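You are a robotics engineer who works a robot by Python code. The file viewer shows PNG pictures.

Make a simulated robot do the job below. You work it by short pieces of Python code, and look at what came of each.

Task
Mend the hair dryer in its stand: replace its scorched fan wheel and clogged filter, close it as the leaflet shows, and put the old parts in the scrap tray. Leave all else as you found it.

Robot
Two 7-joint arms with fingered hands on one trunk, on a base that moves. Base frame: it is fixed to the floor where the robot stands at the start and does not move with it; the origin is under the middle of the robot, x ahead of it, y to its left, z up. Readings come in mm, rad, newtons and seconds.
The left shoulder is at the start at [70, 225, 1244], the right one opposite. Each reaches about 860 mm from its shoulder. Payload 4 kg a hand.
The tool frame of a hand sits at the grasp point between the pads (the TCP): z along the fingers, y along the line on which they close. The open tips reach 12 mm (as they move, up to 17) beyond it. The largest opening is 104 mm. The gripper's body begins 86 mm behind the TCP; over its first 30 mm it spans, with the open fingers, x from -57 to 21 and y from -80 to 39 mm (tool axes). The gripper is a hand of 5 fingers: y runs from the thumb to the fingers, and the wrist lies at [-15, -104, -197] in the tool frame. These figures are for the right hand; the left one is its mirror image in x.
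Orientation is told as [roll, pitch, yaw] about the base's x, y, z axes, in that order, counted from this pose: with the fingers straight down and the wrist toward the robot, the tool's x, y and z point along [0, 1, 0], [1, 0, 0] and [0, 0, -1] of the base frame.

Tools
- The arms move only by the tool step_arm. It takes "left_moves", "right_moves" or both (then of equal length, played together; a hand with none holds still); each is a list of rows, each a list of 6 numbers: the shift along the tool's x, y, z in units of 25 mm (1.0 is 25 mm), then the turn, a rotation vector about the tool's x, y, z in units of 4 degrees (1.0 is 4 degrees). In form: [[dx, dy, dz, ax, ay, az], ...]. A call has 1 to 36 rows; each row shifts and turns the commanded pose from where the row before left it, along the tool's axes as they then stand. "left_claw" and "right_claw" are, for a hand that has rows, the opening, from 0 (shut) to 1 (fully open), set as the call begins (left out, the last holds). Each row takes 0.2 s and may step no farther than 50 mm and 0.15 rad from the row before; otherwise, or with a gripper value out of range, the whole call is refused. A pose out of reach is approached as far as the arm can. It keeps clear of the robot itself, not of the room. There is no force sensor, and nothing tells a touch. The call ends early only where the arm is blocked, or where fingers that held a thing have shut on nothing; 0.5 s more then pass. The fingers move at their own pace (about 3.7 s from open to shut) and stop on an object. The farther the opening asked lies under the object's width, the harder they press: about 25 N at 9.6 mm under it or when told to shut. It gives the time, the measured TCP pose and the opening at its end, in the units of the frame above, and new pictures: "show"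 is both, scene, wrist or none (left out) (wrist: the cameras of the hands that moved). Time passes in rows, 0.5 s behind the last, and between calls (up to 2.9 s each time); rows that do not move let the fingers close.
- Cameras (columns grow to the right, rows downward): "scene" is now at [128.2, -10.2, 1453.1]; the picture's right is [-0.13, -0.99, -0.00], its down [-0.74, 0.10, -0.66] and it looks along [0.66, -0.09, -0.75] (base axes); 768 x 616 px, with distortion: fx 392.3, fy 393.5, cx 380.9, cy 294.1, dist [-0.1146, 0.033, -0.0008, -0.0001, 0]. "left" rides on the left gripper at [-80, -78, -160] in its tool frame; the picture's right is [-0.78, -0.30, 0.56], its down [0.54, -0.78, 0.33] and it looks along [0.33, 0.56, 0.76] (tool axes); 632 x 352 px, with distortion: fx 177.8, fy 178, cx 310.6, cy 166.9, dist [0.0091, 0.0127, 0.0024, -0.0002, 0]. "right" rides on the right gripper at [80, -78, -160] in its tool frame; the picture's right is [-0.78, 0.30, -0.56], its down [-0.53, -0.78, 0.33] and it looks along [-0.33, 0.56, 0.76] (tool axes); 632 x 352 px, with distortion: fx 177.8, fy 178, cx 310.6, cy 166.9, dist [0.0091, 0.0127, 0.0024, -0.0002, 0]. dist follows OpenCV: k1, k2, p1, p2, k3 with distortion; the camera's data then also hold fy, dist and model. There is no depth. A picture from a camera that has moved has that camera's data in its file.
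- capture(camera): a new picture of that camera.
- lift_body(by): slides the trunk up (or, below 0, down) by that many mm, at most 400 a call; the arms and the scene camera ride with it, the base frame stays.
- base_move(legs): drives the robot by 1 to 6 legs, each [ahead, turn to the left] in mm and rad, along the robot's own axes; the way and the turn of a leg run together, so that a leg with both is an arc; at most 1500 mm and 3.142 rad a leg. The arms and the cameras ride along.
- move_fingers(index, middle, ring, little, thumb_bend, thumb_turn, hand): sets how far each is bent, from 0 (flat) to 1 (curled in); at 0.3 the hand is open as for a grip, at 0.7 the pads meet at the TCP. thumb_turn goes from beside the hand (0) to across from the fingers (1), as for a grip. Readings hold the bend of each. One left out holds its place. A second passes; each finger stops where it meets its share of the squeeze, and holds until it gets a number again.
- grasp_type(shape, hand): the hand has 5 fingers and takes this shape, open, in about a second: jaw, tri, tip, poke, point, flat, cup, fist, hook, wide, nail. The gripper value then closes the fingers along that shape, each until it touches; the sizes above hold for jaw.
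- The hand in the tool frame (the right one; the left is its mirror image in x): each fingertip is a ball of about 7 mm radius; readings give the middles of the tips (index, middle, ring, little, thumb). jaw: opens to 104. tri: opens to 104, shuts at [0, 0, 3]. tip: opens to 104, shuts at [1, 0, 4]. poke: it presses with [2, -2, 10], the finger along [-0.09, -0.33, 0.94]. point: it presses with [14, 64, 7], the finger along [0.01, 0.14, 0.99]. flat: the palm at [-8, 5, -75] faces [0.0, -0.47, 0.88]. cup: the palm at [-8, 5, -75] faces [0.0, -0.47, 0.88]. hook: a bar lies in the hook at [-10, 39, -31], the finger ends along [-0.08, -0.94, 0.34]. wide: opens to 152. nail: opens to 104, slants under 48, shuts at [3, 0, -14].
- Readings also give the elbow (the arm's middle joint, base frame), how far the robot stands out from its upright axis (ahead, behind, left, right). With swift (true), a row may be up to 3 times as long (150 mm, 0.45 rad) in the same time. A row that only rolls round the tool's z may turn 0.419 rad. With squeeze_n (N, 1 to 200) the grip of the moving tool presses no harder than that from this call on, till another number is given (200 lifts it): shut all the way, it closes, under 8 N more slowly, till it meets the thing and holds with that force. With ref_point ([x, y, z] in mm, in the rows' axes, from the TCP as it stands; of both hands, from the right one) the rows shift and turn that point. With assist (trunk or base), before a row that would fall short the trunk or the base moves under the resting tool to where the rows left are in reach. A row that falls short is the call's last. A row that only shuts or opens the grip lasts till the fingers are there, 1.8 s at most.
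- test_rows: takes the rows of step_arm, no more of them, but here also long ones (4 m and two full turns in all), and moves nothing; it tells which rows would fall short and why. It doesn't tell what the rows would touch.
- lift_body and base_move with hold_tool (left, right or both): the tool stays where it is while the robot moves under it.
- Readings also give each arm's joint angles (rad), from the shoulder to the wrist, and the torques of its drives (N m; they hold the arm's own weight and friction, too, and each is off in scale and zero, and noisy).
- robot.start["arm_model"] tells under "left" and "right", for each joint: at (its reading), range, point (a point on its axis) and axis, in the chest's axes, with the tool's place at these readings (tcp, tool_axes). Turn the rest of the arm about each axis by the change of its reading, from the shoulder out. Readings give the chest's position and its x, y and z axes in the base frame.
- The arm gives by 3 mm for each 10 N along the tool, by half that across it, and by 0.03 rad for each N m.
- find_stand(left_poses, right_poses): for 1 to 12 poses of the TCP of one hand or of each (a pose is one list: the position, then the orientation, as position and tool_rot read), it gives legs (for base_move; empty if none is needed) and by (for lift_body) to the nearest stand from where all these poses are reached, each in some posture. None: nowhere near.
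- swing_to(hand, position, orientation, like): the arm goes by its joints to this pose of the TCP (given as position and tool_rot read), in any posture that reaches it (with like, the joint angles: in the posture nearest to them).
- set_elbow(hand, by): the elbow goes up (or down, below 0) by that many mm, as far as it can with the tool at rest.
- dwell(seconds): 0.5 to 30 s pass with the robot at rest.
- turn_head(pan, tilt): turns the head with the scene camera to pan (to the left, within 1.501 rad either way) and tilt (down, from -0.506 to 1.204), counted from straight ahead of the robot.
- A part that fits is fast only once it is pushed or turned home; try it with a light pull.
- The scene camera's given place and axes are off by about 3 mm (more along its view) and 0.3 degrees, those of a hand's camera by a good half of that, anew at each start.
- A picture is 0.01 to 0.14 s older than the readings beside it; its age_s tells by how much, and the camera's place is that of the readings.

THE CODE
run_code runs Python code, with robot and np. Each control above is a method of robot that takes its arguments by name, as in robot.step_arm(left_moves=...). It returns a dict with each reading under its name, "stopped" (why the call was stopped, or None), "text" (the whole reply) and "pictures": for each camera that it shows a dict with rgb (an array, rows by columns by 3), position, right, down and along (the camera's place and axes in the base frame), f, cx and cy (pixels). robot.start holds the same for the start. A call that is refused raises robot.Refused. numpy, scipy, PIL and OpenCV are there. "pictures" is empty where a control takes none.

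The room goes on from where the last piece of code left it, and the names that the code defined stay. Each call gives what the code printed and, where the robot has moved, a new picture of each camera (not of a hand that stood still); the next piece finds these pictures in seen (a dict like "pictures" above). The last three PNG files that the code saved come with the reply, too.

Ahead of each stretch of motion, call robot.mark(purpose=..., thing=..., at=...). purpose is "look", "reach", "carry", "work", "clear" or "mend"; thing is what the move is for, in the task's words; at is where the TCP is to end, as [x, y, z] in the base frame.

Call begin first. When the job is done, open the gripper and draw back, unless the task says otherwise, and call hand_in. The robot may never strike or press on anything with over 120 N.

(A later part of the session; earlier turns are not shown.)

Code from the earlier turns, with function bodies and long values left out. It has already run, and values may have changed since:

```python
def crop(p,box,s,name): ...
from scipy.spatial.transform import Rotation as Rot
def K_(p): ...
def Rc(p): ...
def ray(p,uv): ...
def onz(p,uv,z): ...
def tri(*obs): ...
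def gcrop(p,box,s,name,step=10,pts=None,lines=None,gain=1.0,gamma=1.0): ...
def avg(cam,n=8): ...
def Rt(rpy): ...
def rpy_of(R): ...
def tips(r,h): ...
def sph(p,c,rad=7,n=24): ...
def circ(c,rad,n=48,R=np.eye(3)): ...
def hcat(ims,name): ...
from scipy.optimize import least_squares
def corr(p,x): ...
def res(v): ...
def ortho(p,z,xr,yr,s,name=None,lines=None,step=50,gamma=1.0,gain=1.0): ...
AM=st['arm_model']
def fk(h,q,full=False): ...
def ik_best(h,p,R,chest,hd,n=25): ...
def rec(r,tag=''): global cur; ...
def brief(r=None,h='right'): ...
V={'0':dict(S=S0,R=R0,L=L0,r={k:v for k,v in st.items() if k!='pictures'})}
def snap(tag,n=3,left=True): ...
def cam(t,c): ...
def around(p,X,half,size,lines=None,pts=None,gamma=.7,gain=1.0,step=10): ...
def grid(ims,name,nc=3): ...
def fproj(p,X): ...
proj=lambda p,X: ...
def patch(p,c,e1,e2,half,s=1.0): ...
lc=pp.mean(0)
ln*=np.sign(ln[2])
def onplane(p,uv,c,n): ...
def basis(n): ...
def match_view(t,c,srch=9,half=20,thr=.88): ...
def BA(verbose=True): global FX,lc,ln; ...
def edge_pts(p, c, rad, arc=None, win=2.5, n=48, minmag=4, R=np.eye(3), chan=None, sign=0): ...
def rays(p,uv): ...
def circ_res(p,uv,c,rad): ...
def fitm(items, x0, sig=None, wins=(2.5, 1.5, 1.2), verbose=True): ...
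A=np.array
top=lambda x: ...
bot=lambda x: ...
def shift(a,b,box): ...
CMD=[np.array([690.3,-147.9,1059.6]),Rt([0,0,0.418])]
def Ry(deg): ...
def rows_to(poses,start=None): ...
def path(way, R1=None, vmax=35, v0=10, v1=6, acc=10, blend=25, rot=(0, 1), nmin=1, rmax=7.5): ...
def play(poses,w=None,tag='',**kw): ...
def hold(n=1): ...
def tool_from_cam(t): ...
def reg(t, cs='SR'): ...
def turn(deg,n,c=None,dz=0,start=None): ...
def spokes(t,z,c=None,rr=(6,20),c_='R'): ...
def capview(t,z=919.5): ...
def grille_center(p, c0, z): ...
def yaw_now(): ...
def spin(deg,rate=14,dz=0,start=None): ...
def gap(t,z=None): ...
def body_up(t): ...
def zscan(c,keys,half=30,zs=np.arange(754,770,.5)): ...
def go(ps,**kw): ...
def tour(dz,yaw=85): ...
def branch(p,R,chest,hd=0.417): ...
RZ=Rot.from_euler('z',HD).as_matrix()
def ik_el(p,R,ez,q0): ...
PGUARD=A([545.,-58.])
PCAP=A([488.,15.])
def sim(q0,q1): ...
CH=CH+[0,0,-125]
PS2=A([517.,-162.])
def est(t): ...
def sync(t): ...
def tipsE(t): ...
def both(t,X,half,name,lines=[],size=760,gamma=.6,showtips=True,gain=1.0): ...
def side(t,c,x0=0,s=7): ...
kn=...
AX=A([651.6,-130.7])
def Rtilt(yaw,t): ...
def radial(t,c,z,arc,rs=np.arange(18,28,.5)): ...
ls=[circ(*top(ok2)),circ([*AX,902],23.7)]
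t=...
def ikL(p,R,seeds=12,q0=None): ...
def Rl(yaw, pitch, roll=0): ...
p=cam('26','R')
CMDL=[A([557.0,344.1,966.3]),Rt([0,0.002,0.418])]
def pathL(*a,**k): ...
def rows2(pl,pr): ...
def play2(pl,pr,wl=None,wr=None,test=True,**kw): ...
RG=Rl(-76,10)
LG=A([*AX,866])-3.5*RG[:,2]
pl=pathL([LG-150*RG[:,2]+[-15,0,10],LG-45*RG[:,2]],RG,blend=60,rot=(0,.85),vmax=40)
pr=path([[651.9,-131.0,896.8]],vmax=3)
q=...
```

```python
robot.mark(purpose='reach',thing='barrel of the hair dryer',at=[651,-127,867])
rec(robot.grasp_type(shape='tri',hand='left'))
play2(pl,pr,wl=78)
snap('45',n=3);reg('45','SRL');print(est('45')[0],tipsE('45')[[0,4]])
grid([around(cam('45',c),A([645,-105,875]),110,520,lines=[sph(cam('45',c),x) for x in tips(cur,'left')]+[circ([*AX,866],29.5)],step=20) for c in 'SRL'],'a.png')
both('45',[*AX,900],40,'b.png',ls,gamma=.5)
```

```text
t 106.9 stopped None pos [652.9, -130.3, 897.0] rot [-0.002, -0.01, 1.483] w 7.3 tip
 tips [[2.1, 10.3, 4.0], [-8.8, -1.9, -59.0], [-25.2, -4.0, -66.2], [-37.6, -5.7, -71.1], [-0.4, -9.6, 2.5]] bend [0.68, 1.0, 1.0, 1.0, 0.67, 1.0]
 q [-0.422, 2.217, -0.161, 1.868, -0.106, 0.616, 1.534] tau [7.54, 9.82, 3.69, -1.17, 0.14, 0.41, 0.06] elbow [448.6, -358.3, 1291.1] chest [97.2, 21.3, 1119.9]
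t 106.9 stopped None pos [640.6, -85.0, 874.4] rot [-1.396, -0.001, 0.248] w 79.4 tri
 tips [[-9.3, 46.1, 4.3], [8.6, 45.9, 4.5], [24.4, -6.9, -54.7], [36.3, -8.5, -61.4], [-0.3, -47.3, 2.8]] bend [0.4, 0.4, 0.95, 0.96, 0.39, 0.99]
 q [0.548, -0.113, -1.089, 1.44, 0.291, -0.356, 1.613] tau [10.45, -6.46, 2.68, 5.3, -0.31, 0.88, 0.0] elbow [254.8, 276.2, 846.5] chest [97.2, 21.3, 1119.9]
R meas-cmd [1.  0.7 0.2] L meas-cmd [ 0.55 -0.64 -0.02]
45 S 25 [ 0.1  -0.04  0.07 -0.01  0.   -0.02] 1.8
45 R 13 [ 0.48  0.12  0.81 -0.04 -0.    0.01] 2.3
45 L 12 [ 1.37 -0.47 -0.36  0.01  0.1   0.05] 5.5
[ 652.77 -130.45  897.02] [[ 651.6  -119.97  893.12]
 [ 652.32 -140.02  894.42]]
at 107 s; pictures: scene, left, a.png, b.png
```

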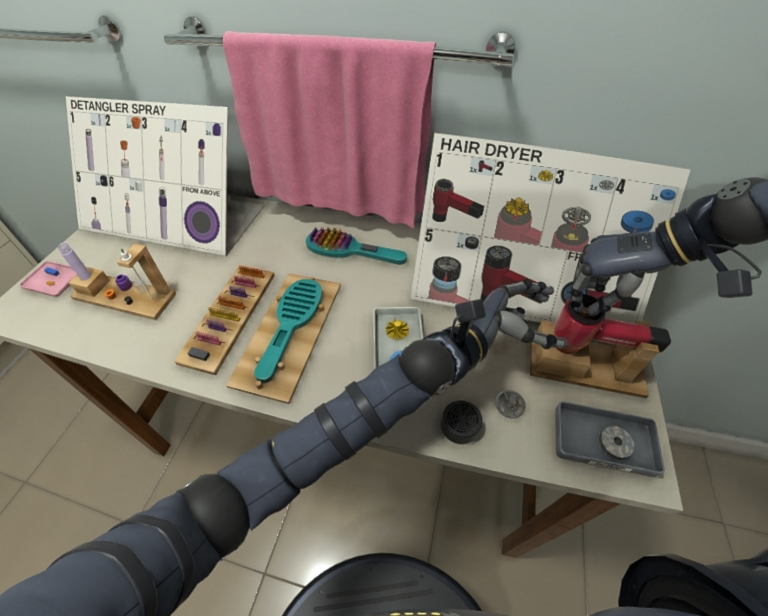

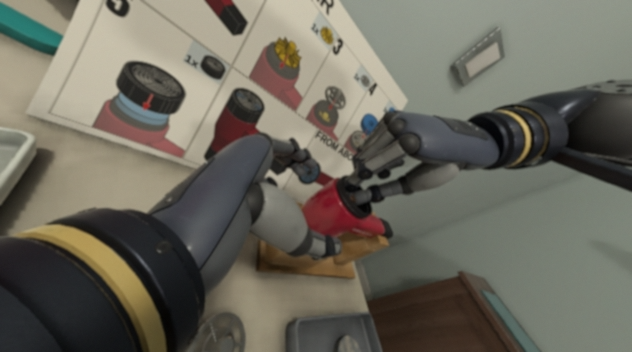

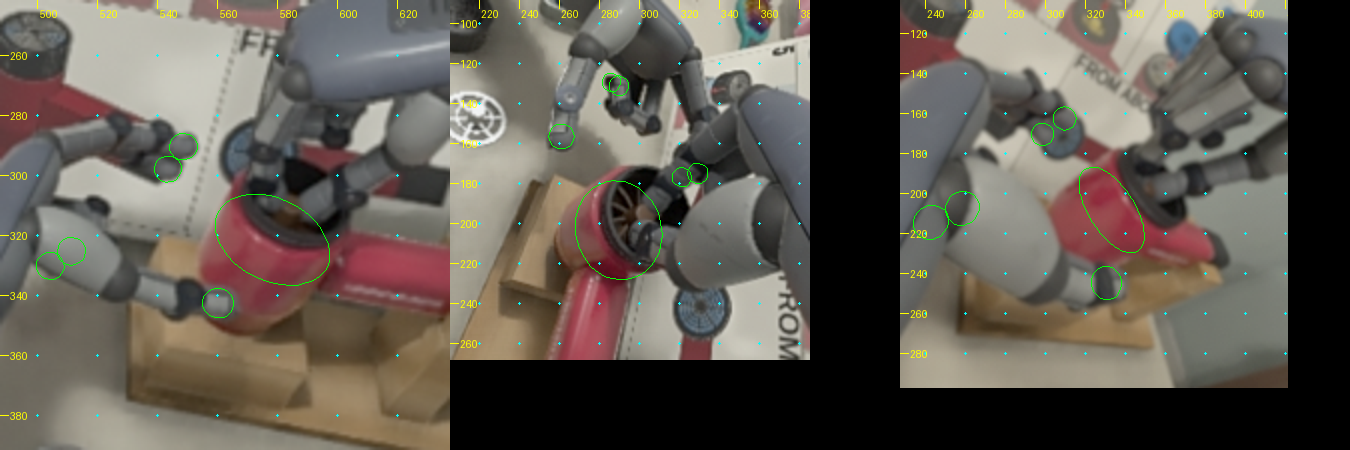

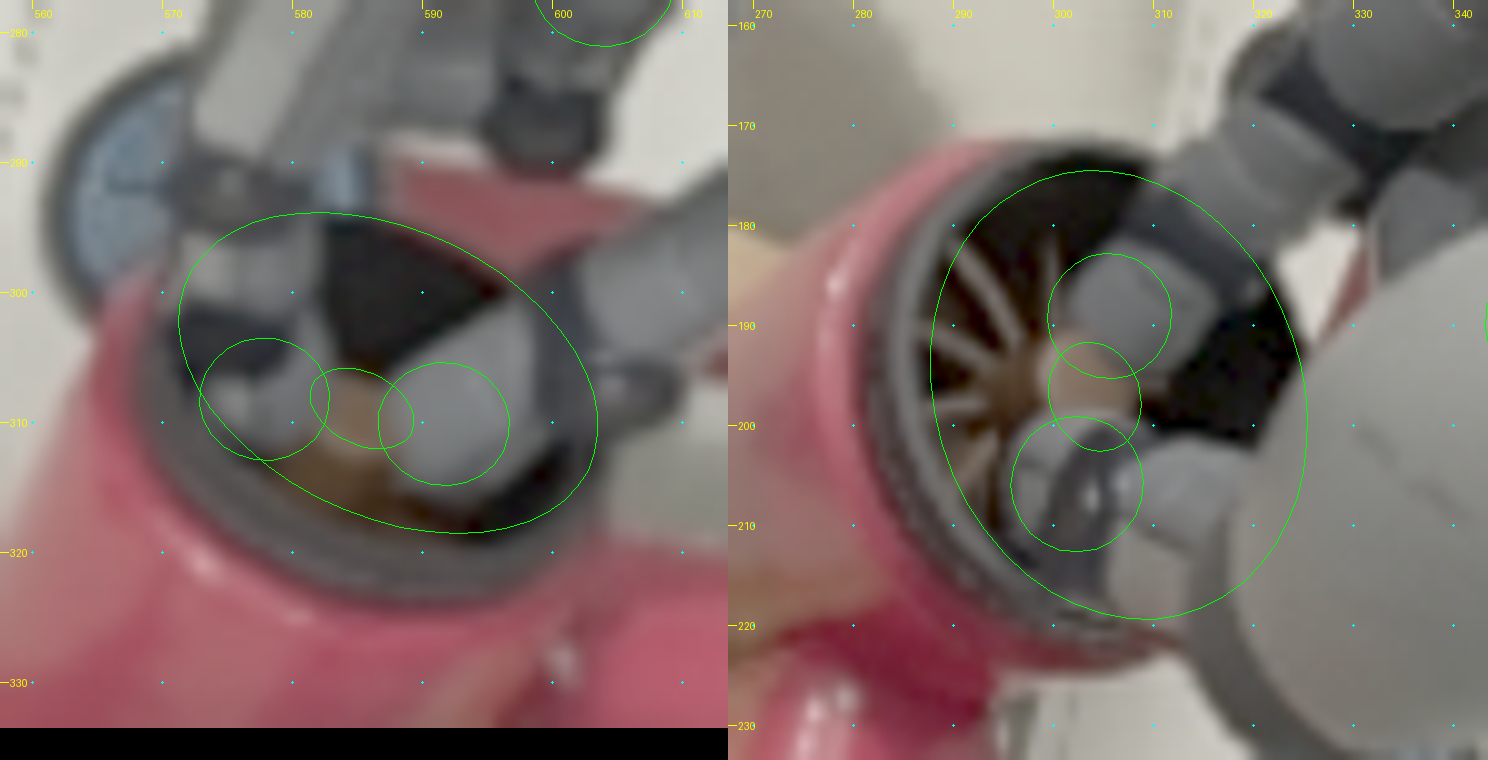

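```python
play2(pathL([LG+[-.5,0,0]],vmax=16,v1=5,acc=5),[])
robot.mark(purpose='work',thing='barrel of the hair dryer',at=[650,-127,864])
play2([tuple(CMDL)]+pathL([CMDL[0]+[0,0,-3]],vmax=2),[],wl=0,squeeze_n=25,test=False)
snap('46',n=3);reg('46');print(est('46')[0],tipsE('46')[[0,4]])
assert 45<cur['left_width']<62 and cur['right_fingertips'][0][1]-cur['right_fingertips'][4][1]>17
robot.mark(purpose='work',thing='scorched fan wheel',at=[652,-131,906])
play(path([[651.9,-131.0,906]],vmax=1.9,v0=1.9,v1=1.9,acc=1),squeeze_n=22)
snap('47',n=4);reg('47');print(est('47')[0],tipsE('47')[[0,4]])
both('46',[*AX,900],40,'a.png',ls,gamma=.5);both('47',[*AX,900],40,'b.png',ls,gamma=.5);hcat([side('46','S'),side('47','S')],'c.png')
```

```text
t 109.2 stopped None pos [652.7, -130.3, 897.2] rot [-0.002, -0.01, 1.483] w 7.3 tip
 tips [[2.1, 10.3, 4.0], [-8.8, -1.9, -59.0], [-25.2, -4.0, -66.2], [-37.6, -5.7, -71.1], [-0.4, -9.6, 2.5]] bend [0.68, 1.0, 1.0, 1.0, 0.67, 1.0]
 q [-0.421, 2.217, -0.162, 1.868, -0.106, 0.616, 1.534] tau [7.28, 9.79, 4.13, -1.21, 0.11, 0.27, -0.01] elbow [448.6, -358.3, 1291.1] chest [97.0, 21.2, 1119.9]
t 109.2 stopped None pos [649.9, -127.6, 867.6] rot [-1.397, -0.001, 0.249] w 79.4 tri
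 tips [[-9.3, 46.1, 4.3], [8.6, 45.9, 4.5], [24.4, -6.9, -54.7], [36.3, -8.5, -61.4], [-0.3, -47.3, 2.8]] bend [0.4, 0.4, 0.95, 0.96, 0.39, 0.99]
 q [0.801, -0.159, -1.426, 1.29, -0.323, -0.332, 2.574] tau [11.44, -6.66, 5.08, 3.65, -0.48, 0.53, -0.01] elbow [312.4, 282.9, 893.0] chest [97.0, 21.2, 1119.9]
R meas-cmd [0.8 0.7 0.4] L meas-cmd [-0.37 -0.24  0.99]
t 111.3 stopped None pos [652.7, -130.2, 897.1] rot [-0.002, -0.01, 1.481] w 7.3 tip
 tips [[2.1, 10.3, 4.0], [-8.8, -1.9, -59.0], [-25.2, -4.0, -66.2], [-37.6, -5.7, -71.1], [-0.4, -9.6, 2.5]] bend [0.68, 1.0, 1.0, 1.0, 0.67, 1.0]
 q [-0.422, 2.217, -0.162, 1.868, -0.106, 0.614, 1.534] tau [6.83, 9.76, 4.0, -1.12, 0.15, 0.37, 0.03] elbow [448.6, -358.3, 1291.1] chest [97.0, 21.3, 1120.0]
t 111.3 stopped None pos [650.7, -128.3, 866.2] rot [-1.4, -0.005, 0.25] w 48.4 tri
 tips [[-8.7, 31.4, 4.2], [8.7, 31.8, 4.1], [24.0, -7.8, -63.0], [35.5, -7.0, -67.7], [-0.8, -36.9, 3.0]] bend [0.51, 0.51, 1.0, 1.0, 0.53, 1.0]
 q [0.789, -0.162, -1.417, 1.283, -0.339, -0.326, 2.573] tau [9.08, -5.46, 2.23, 2.55, -0.38, 0.57, -0.16] elbow [310.3, 280.0, 893.7] chest [97.0, 21.3, 1120.0]
R meas-cmd [0.8 0.8 0.3] L meas-cmd [ 0.43 -0.94  2.59]
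46 S 26 [ 0.11 -0.02  0.1  -0.01  0.   -0.02] 1.8
46 R 14 [ 0.47  0.07  0.88 -0.03 -0.    0.01] 2.4
[ 652.58 -130.41  897.07] [[ 651.41 -119.92  893.17]
 [ 652.12 -139.98  894.48]]
t 112.8 stopped None pos [650.8, -129.6, 905.2] rot [-0.002, -0.008, 1.483] w 7.9 tip
 tips [[2.1, 10.3, 4.0], [-8.8, -1.9, -59.0], [-25.2, -4.0, -66.2], [-37.6, -5.7, -71.1], [-1.7, -10.6, 3.3]] bend [0.68, 1.0, 1.0, 1.0, 0.68, 1.0]
 q [-0.396, 2.229, -0.173, 1.871, -0.103, 0.63, 1.543] tau [8.66, 10.71, 4.92, -2.4, 0.4, 0.01, 0.01] elbow [445.4, -359.6, 1294.2] chest [97.0, 21.2, 1119.9]
 rows 5 cmd [ 651.9 -131.   906. ] meas-cmd [-1.1  1.4 -0.8] [-0.05 -0.11 -0.03]
47 S 26 [ 0.15 -0.03  0.13 -0.01  0.   -0.02] 2.1
47 R 14 [ 0.31  0.56  0.63 -0.1  -0.01  0.01] 2.4
[ 651.38 -130.51  905.29] [[ 650.21 -120.03  901.38]
 [ 652.14 -141.19  901.9 ]]
at 113 s; pictures: scene, right, left, a.png, b.png, c.png
```

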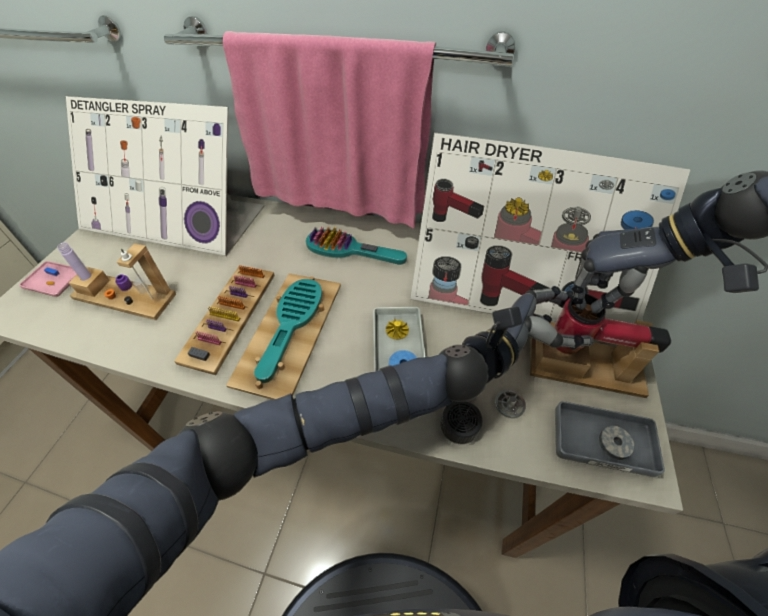

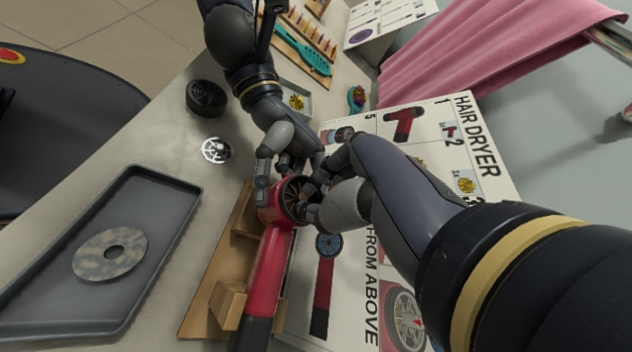

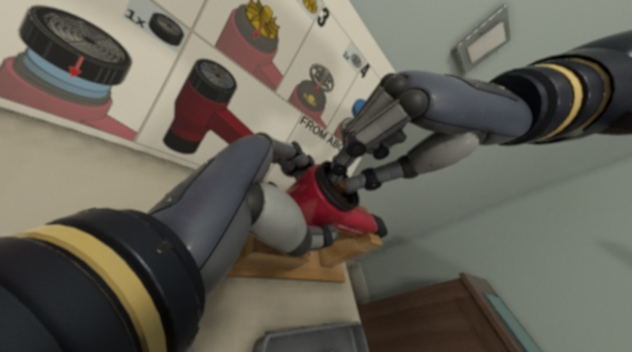

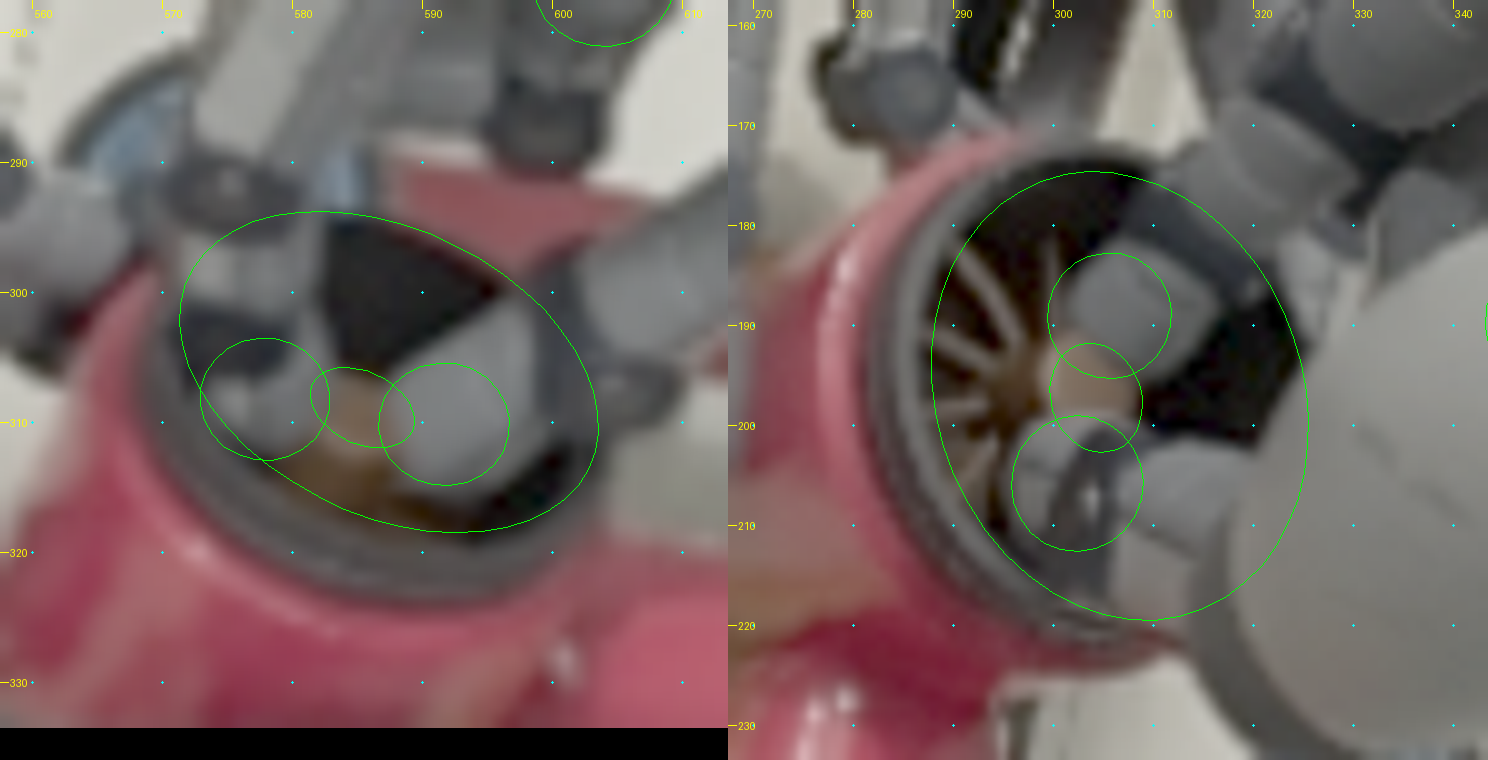

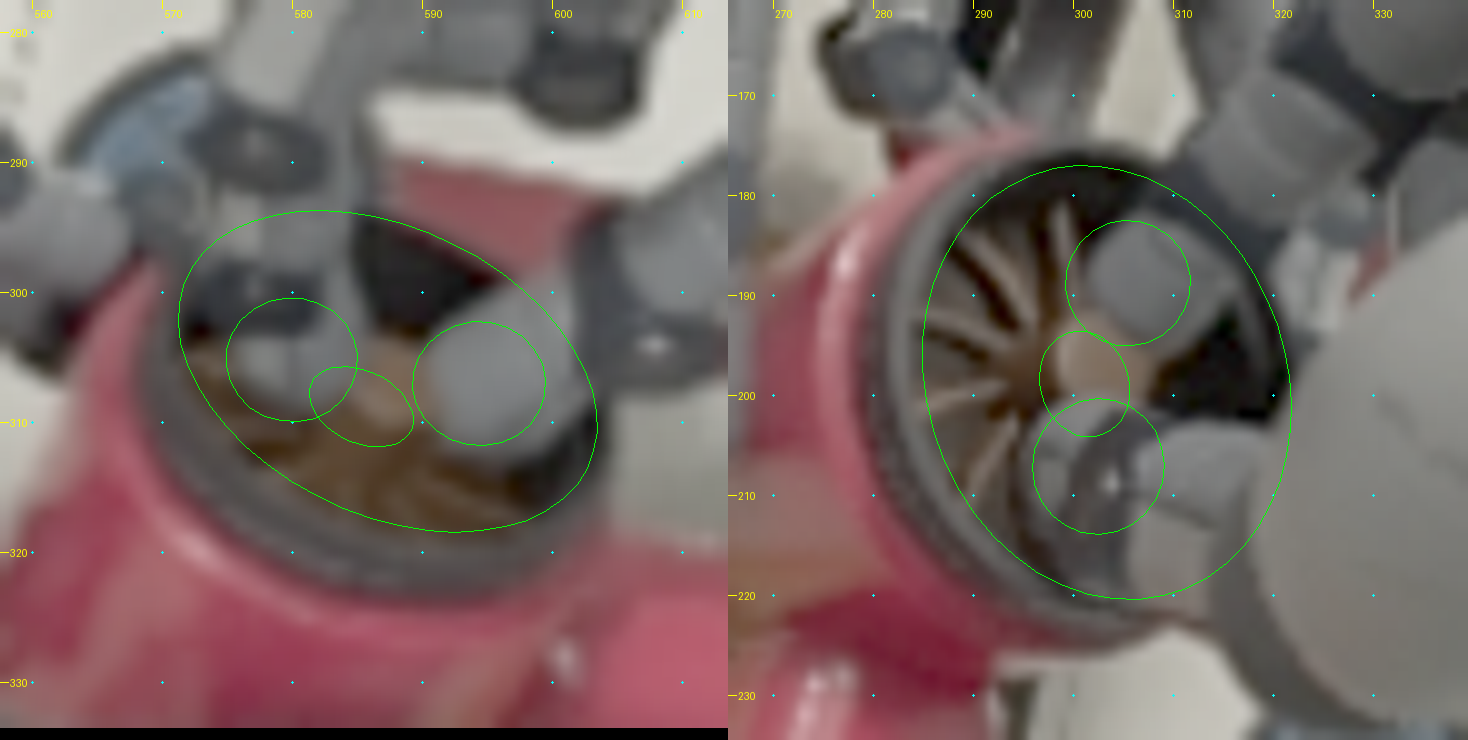

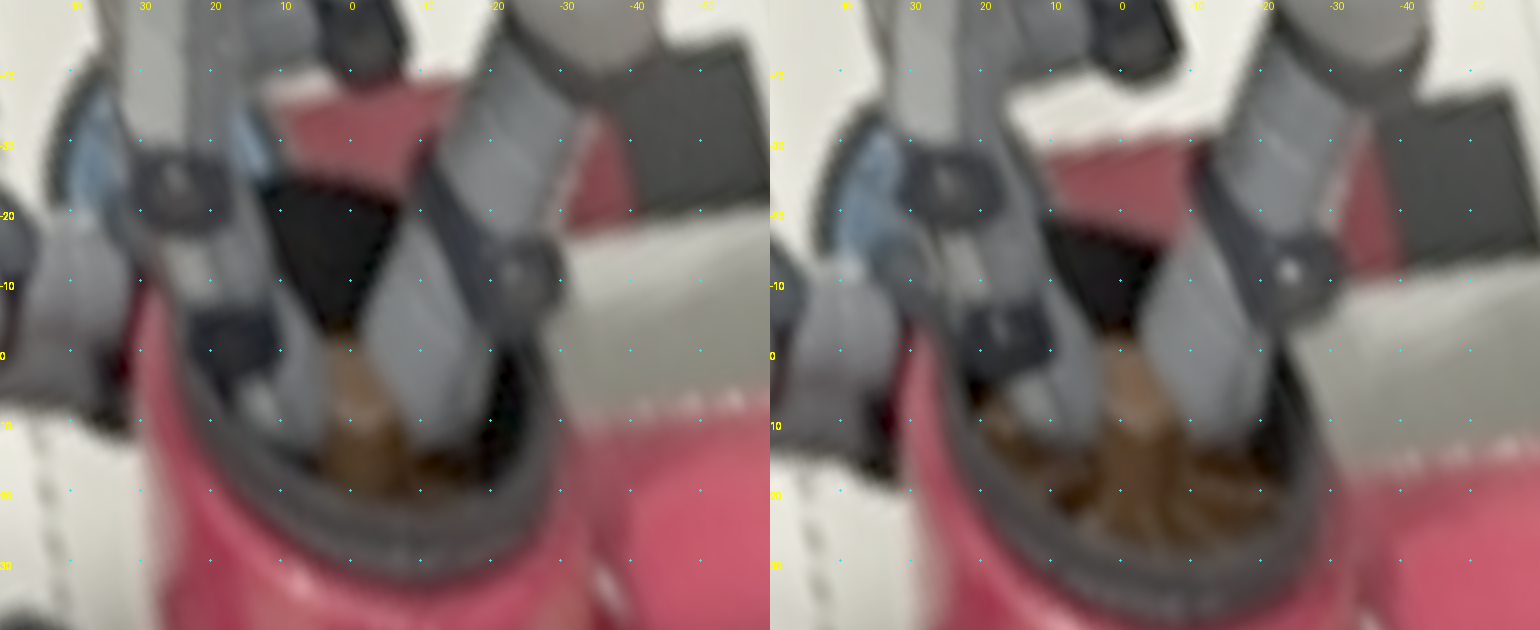

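```python
robot.mark(purpose='carry',thing='scorched fan wheel',at=[517,-162,786])
play(path([[652.0,-131.0,940]],vmax=9,v0=3,v1=6,acc=1.2))
snap('48',n=4);reg('48');print(est('48')[0],tipsE('48')[[0,4]])
both('48',[*AX,915],50,'b.png',[],gamma=.5);hcat([side('47','S'),side('48','S')],'c.png')
```

```text
t 114.3 stopped None pos [652.0, -130.0, 938.2] rot [-0.002, -0.01, 1.483] w 7.9 tip
 tips [[2.1, 10.3, 4.0], [-8.8, -1.9, -59.0], [-25.2, -4.0, -66.2], [-37.6, -5.7, -71.1], [0.7, -11.2, 3.1]] bend [0.68, 1.0, 1.0, 1.0, 0.67, 1.0]
 q [-0.311, 2.276, -0.197, 1.869, -0.084, 0.695, 1.578] tau [8.91, 10.94, 4.56, -3.18, 0.43, -0.06, 0.04] elbow [432.9, -353.5, 1313.7] chest [96.9, 19.3, 1119.0]
 rows 6 cmd [ 652. -131.  940.] meas-cmd [ 0.   1.  -1.8] [ 0.06 -0.12 -0.03]
48 S 26 [ 0.18  0.03  0.2  -0.   -0.   -0.01] 2.2
48 R 16 [ 0.61  0.35  0.28 -0.05  0.03 -0.  ] 3.3
[ 652.27 -130.01  938.94] [[ 651.11 -119.53  935.04]
 [ 650.59 -141.08  935.73]]
at 114 s; pictures: scene, right, b.png, c.png
```

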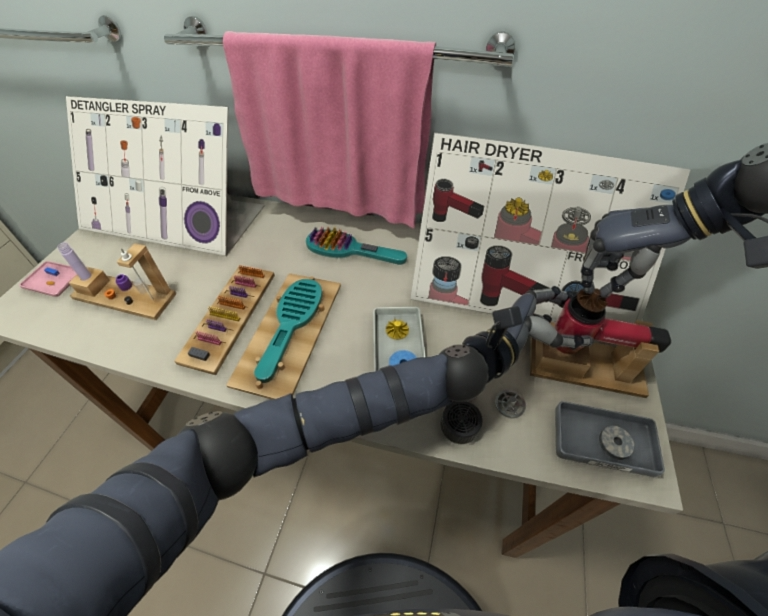

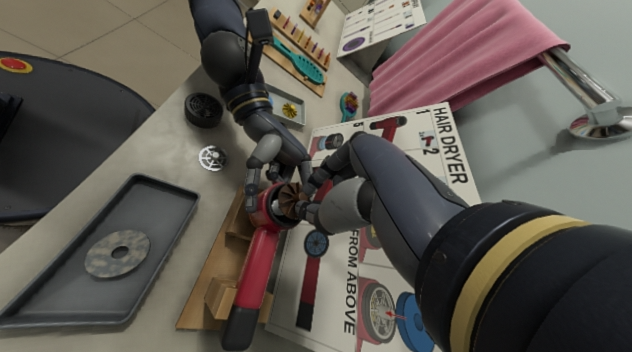

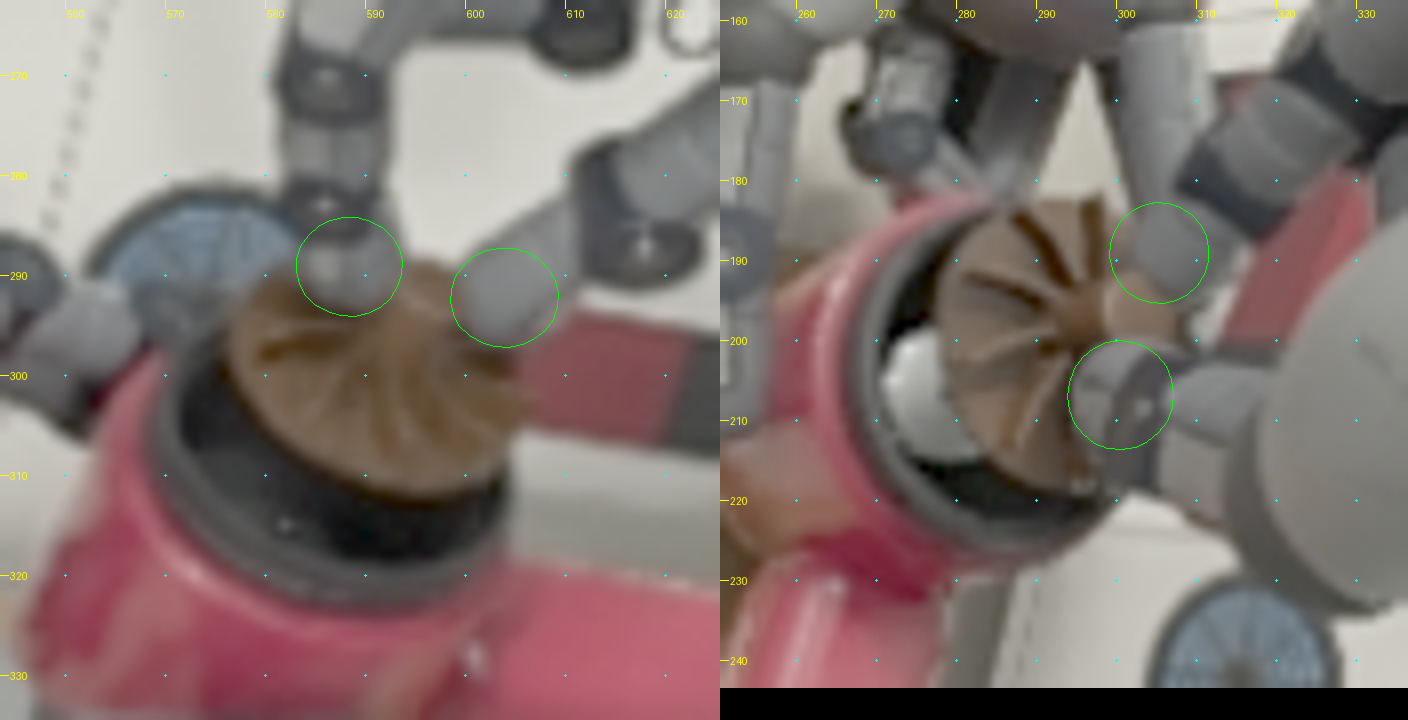

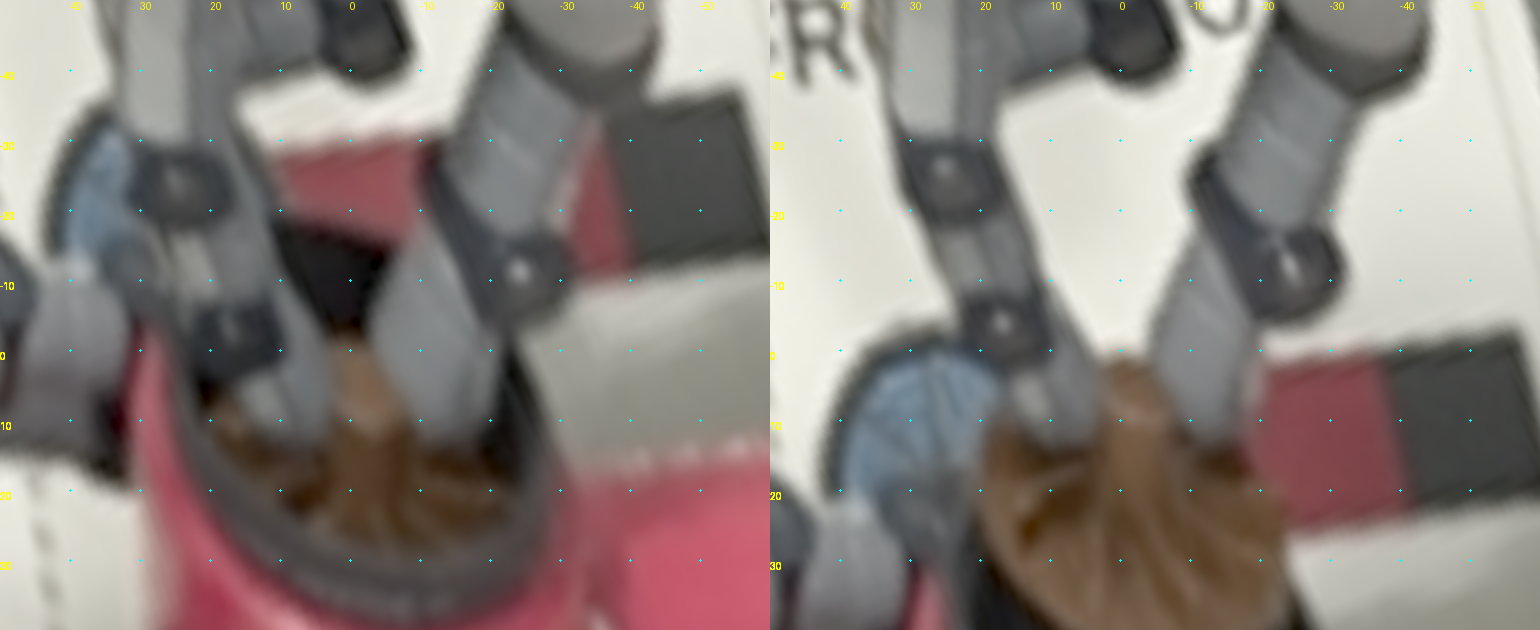

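```python
sync('48')
pr=path([[PS2[0]+5,PS2[1]-6,945],[*PS2,786.3]],Ry(85),blend=70,v1=4,acc=7,vmax=30)
pl=[tuple(CMDL)]*3+pathL([LG-110*RG[:,2],[520,300,925]],Rl(-55,20),blend=50,rot=(.3,1),vmax=45,v1=10,acc=12)
print(len(pr),len(pl))
play2(pl,pr,wl=76)
snap('49',n=4);reg('49');print(est('49')[0])
both('49',[*PS2,775],50,'a.png',[],gamma=.5)
both('49',[*AX,895],45,'b.png',[circ([*AX,902],23.7)],showtips=False,gamma=.45)
```

```text
sync [ 0.27  0.99 -1.06]
12 16
t 118.0 stopped None pos [516.2, -162.1, 786.7] rot [0.001, -0.002, 1.482] w 6.8 tip
 tips [[2.1, 10.3, 4.0], [-8.8, -1.9, -59.0], [-25.2, -4.0, -66.2], [-37.6, -5.7, -71.1], [0.7, -11.2, 3.1]] bend [0.68, 1.0, 1.0, 1.0, 0.68, 1.0]
 q [-0.243, 1.99, -0.614, 2.22, -0.321, 0.243, 1.375] tau [4.71, 12.14, 4.12, 0.86, 0.14, 0.05, -0.02] elbow [420.1, -415.4, 1236.2] chest [97.0, 19.3, 1118.6]
t 118.0 stopped None pos [520.4, 299.8, 925.0] rot [-1.224, -0.004, 0.611] w 77.8 tri
 tips [[-9.4, 43.9, 4.2], [9.1, 45.0, 3.5], [25.6, -6.8, -55.4], [35.7, -7.8, -62.5], [-0.7, -45.5, 3.3]] bend [0.4, 0.41, 0.95, 0.96, 0.4, 0.99]
 q [0.925, 1.121, -1.349, 2.213, -0.033, -0.407, 2.597] tau [9.22, 2.11, 7.43, 1.67, -0.56, 0.54, 0.05] elbow [71.6, 572.2, 1027.1] chest [97.0, 19.3, 1118.6]
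R meas-cmd [-0.8 -0.1  0.4] L meas-cmd [ 0.4 -0.2  0. ]
49 S 34 [ 0.08  0.01  0.03 -0.01  0.01 -0.01] 1.6
49 R 10 [ 0.47  0.06  0.24 -0.02 -0.    0.02] 1.7
[ 516.56 -162.02  786.52]
at 118 s; pictures: scene, right, left, a.png, b.png
```

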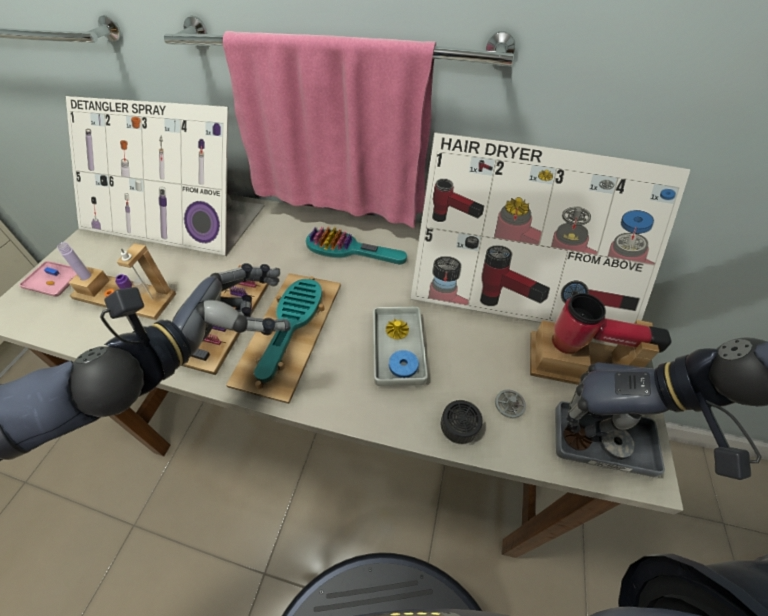

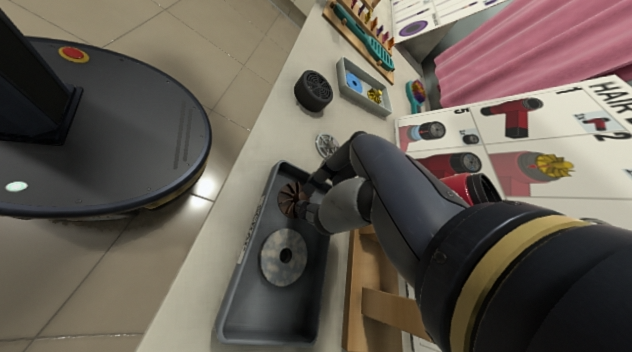

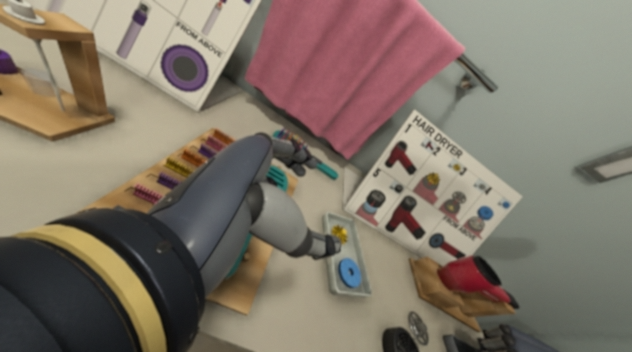

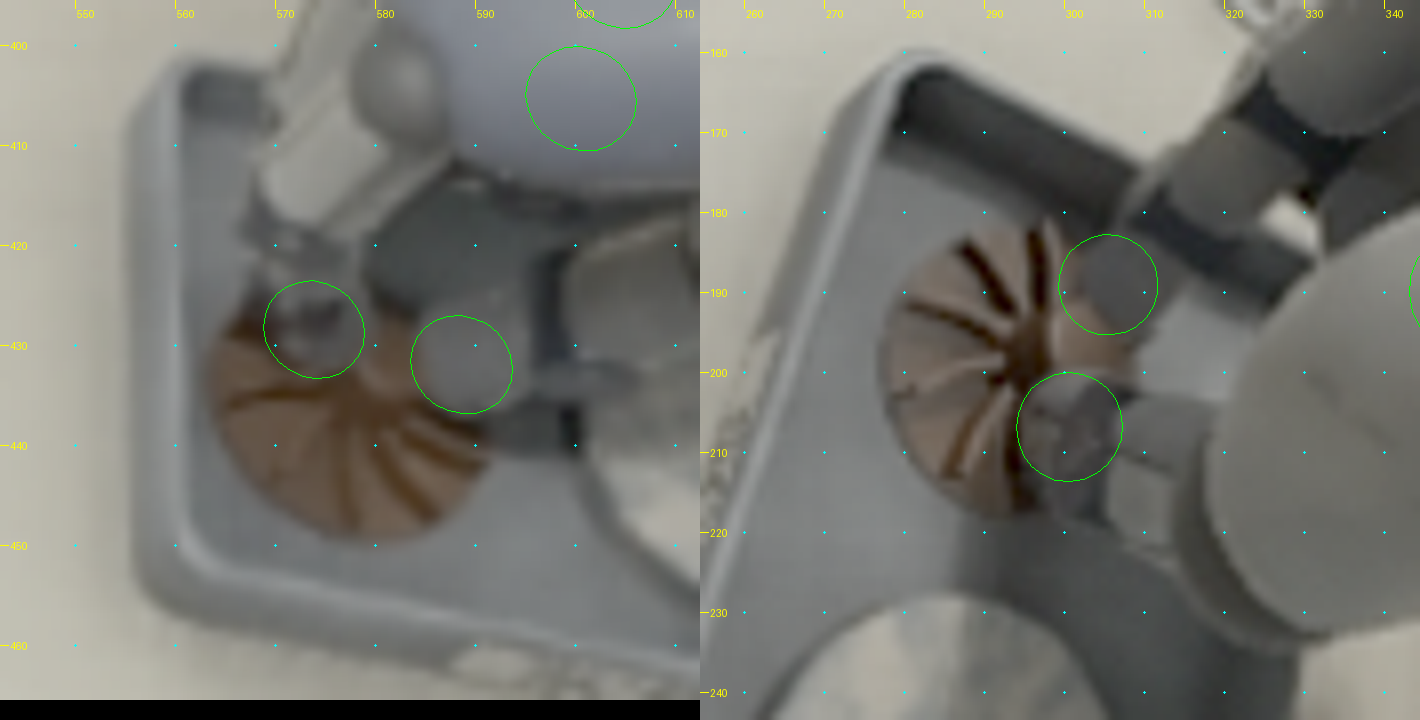

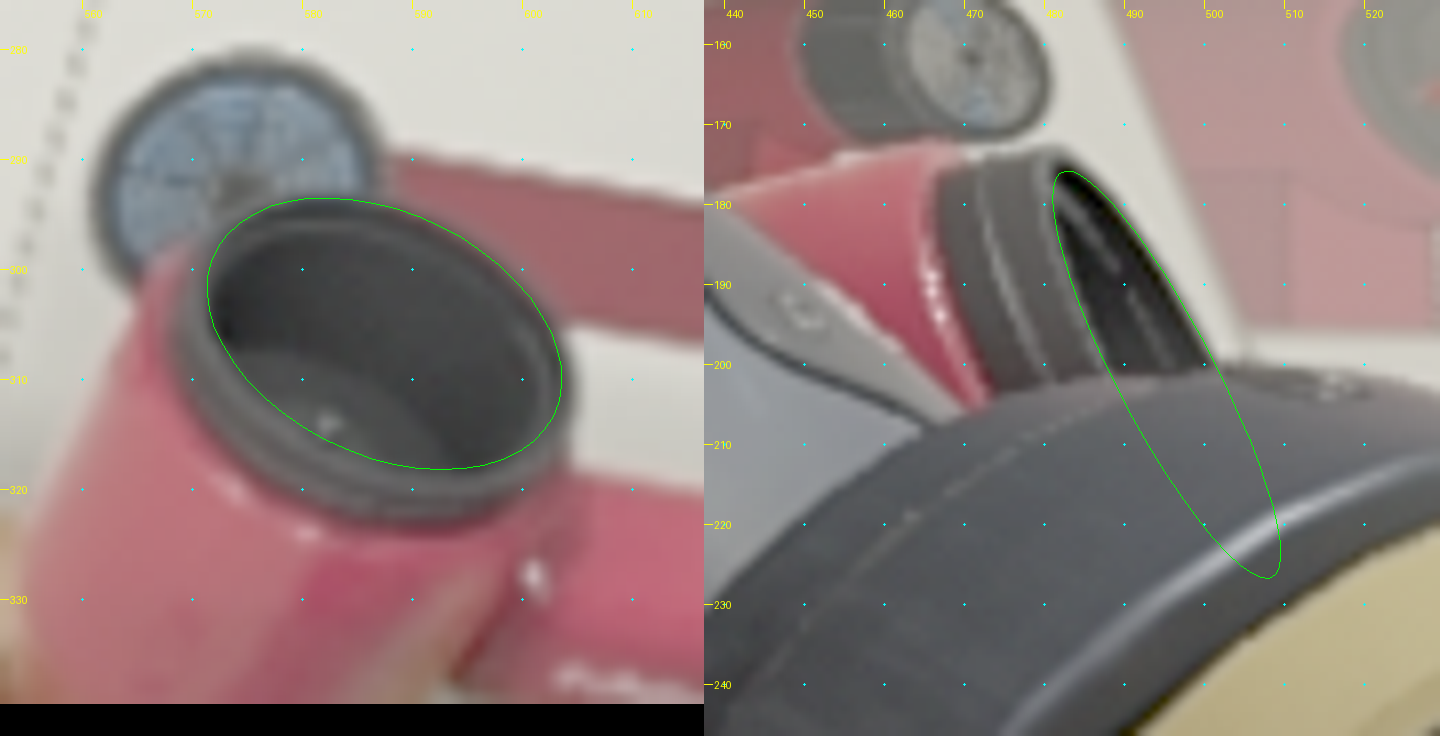

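```python
robot.mark(purpose='clear',thing='scorched fan wheel',at=[500,-160,845])
go(hold(1)+path([CMD[0]+[0,0,25],[500,-160,845]],v0=6,v1=10),w=22)
snap('50',left=False);reg('50')
HP=np.array([[x,y,z] for x in (-58,24) for y,z in ((40,-35),(45,-80),(-45,-35),(-68,-110))]+[[0,25,12],[0,-25,12],[100,-98,-160],[60,-58,-140]]+[[-15+a,-104+b,-197+c] for a,b,c in ((45,0,0),(-45,0,0),(0,-45,0),(0,0,45))]+[[-50,-75,-140]])
def clear_(q):
    a,b,pts=fk('right',q,True);a=RZ@a+CH;b=RZ@b;pts=pts@RZ.T+CH;X=HP@b.T+a;rad=np.zeros(len(X))
    fa=np.array([pts[3]*(1-u)+pts[5]*u for u in np.linspace(0,1,8)]);X=np.r_[X,fa];rad=np.r_[rad,np.full(8,48)]
    box=lambda lo,hi:(np.linalg.norm(np.maximum(np.maximum(A(lo)-X,X-A(hi)),0),axis=1)-rad).min()
    d1=(np.hypot(np.maximum(np.linalg.norm(X[:,:2]-AX,axis=1)-30,0),np.maximum(X[:,2]-903,0))-rad).min()
    return a,int(min(d1,box([615,-280,760],[685,-150,880]),box([605,-170,760],[695,-88,808]))),int(((X-lc)@ln-rad).min()),int((X[:,2]-rad).min())
q0=A(cur['right_joint angles'])
for tg in ([632.5,150.8,830],[600,120,840]):
  for ez in (1080,1030,1000):
    q1,e=ik_el(tg,Ry(85),ez,[1,.7,-1.4,1.6,1.4,-.7,-.4]);print(tg,ez,q1,round(e,2))
    print([(lambda o:(o[0].astype(int).tolist(),*o[1:]))(clear_(q0+(q1-q0)*u)) for u in (.1,.2,.3,.4,.5,.6,.7,.8,.9,1)])
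print(robot.test_rows(right_moves=rows_to(path([[540,20,850],[632.5,150.8,840],[632.5,150.8,785]],blend=50)))['text'])
```

```text
t 120.3 stopped None pos [497.3, -161.2, 844.9] rot [0.001, -0.002, 1.482] w 21.2 tip
 tips [[-0.7, 18.0, 5.2], [-8.6, -3.6, -46.8], [-24.8, -6.3, -55.2], [-37.5, -7.4, -61.6], [-0.1, -18.7, 2.9]] bend [0.61, 0.93, 0.95, 0.96, 0.62, 1.0]
 q [-0.007, 2.155, -0.752, 2.349, -0.232, 0.307, 1.374] tau [3.25, 10.9, 3.87, 0.1, 0.07, 0.04, 0.04] elbow [379.4, -410.9, 1289.3] chest [96.8, 19.4, 1118.6]
 rows 5 cmd [ 500. -160.  845.] meas-cmd [-2.7 -1.2 -0.1] [ 0.12  0.05 -0.09]
50 S 34 [ 0.06  0.   -0.   -0.    0.   -0.01] 1.6
50 R 12 [ 0.5  -0.42  0.45  0.03 -0.03 -0.04] 3.3
[632.5, 150.8, 830] 1080 [ 1.42  0.77 -1.65  1.73  1.51 -0.77 -0.12] 0.0
[([549, -146, 844], 10, 159, 829), ([595, -135, 841], 0, 122, 823), ([631, -121, 833], 0, 89, 813), ([659, -98, 820], 0, 58, 800), ([676, -65, 808], 6, 32, 788), ([684, -23, 798], 0, 15, 779), ([682, 24, 795], 10, 9, 777), ([671, 72, 799], 36, 16, 783), ([653, 115, 811], 67, 35, 797), ([632, 150, 830], 103, 63, 817)]
[632.5, 150.8, 830] 1030 [ 1.2   0.75 -1.34  1.73  1.39 -0.94 -0.15] 0.0
[([554, -144, 845], 7, 157, 830), ([604, -133, 844], 0, 119, 826), ([645, -123, 837], 0, 84, 818), ([675, -106, 826], 0, 52, 807), ([694, -79, 813], 0, 26, 794), ([703, -41, 802], 3, 7, 783), ([700, 5, 796], 16, 0, 779), ([687, 56, 799], 35, 5, 783), ([663, 106, 810], 57, 27, 796), ([632, 150, 830], 81, 63, 817)]
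[632.5, 150.8, 830] 1000 [ 1.07  0.72 -1.16  1.73  1.32 -1.04 -0.18] 0.0
[([557, -142, 845], 6, 155, 830), ([609, -131, 845], 0, 117, 827), ([652, -121, 840], 0, 81, 821), ([684, -106, 830], 0, 48, 811), ([704, -82, 817], 0, 21, 798), ([713, -47, 805], 8, 3, 786), ([709, -1, 797], 19, -4, 781), ([694, 50, 799], 34, 1, 784), ([668, 102, 809], 52, 23, 796), ([632, 150, 830], 66, 63, 817)]
[600, 120, 840] 1080 [ 1.4   0.88 -1.62  1.92  1.43 -0.8  -0.03] 0.0
[([544, -143, 847], 16, 164, 831), ([584, -130, 846], 0, 134, 829), ([617, -115, 842], 0, 105, 823), ([640, -94, 834], 0, 80, 814), ([655, -64, 825], 0, 60, 805), ([660, -27, 817], 0, 47, 798), ([655, 14, 815], 5, 43, 797), ([642, 55, 818], 51, 51, 801), ([623, 92, 826], 78, 70, 812), ([600, 119, 840], 108, 97, 827)]
[600, 120, 840] 1030 [ 1.15  0.86 -1.3   1.92  1.34 -0.97 -0.07] 0.0
[([548, -141, 847], 14, 162, 831), ([592, -128, 848], 0, 130, 830), ([628, -115, 845], 0, 101, 826), ([655, -99, 838], 0, 74, 818), ([671, -75, 828], 0, 53, 809), ([676, -42, 819], 9, 38, 801), ([671, -1, 814], 8, 34, 797), ([656, 41, 815], 47, 41, 800), ([631, 83, 824], 72, 63, 810), ([599, 120, 840], 90, 97, 827)]
[600, 120, 840] 1000 [ 1.01  0.83 -1.11  1.92  1.29 -1.07 -0.1 ] 0.0
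[([550, -139, 847], 13, 161, 831), ([597, -125, 848], 0, 128, 831), ([635, -113, 846], 0, 98, 828), ([662, -98, 840], 0, 71, 821), ([679, -76, 830], 3, 50, 811), ([684, -46, 820], 13, 35, 802), ([678, -7, 814], 11, 30, 797), ([661, 36, 814], 46, 37, 799), ([634, 80, 823], 67, 60, 810), ([600, 120, 839], 79, 97, 827)]
every row is in reach
right fingertips at the last pose, as now bent (base frame): [[633.0, 169.0, 782.0], [640.0, 147.0, 833.0], [656.0, 142.0, 842.0], [668.0, 140.0, 848.0], [630.0, 132.0, 783.0]]
at 120 s; pictures: scene, right
```

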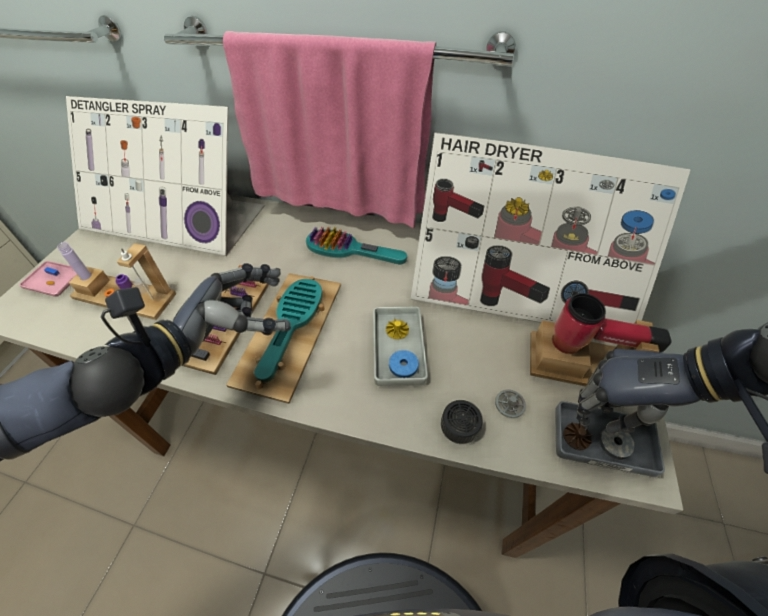

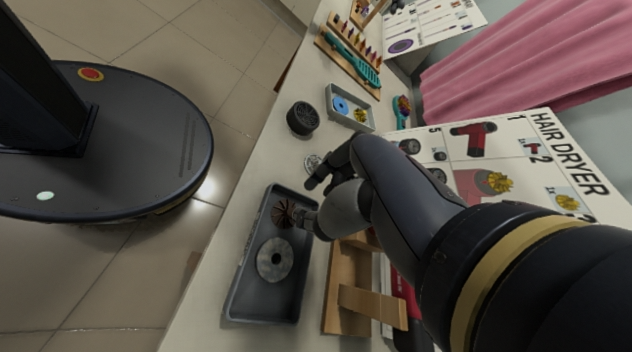

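```python
sync('50')
def chain(*segs):
    sv=list(CMD);out=[]
    try:
        for way,R1,kw in segs:
            ps=path(way,R1,**kw);out+=ps;CMD[:]=list(ps[-1])
    finally: CMD[:]=sv
    return out
def T_(ps): return robot.test_rows(right_moves=rows_to(ps))['text'].split('\n')[0]
NF=kn[:2].copy()
for via in ([500,-10,845],[520,0,845],[540,20,850],[500,-60,820]):
    ps=chain(([via,[*NF,840],[*NF,783]],None,dict(blend=50)));print(via,len(ps),T_(ps))
ps=chain(([[520,0,845],[*NF,840],[*NF,783]],None,dict(blend=50)))
ex=[([*NF,945],85),([*AX,945],85),([*AX,896],85),([*AX,945],85),([*PGUARD,945],85),([*PGUARD,776],85),([*PGUARD,945],85),([*AX,945],85),([564,123,900],55),([564,123,774],55),([564,123,900],55),([*AX,945],85),([*PCAP,900],85),([*PCAP,776],85),([*PCAP,900],85),([*AX,945],125),([*AX,912],165),([*AX,912],80),([*AX,912],-15)]
r=robot.test_rows(right_moves=rows_to(ps+[(A(p),Ry(y)) for p,y in ex]));print(r['text'],r.keys())
```

```text
sync [-1.81 -1.07  0.4 ]
[500, -10, 845] 14 every row is in reach
[520, 0, 845] 14 every row is in reach
[540, 20, 850] 14 every row is in reach
[500, -60, 820] 14 every row is in reach
right hand would fall short: row 23, 26 (row 23: joint 6, 7 at its end (1 is at the shoulder); short by 57.0 mm and 0.105 rad; another posture of the arm reaches the last pose; with assist the robot looks for a place from which the rows are in reach)
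right fingertips at the last pose, as now bent (base frame): [[670.0, -134.0, 908.0], [647.0, -137.0, 959.0], [640.0, -152.0, 968.0], [635.0, -163.0, 974.0], [634.0, -124.0, 909.0]] dict_keys(['stopped', 'text', 'right hand would fall short', 'right fingertips at the last pose, as now bent (base frame)', 'pictures'])
at 120 s; pictures: scene
```

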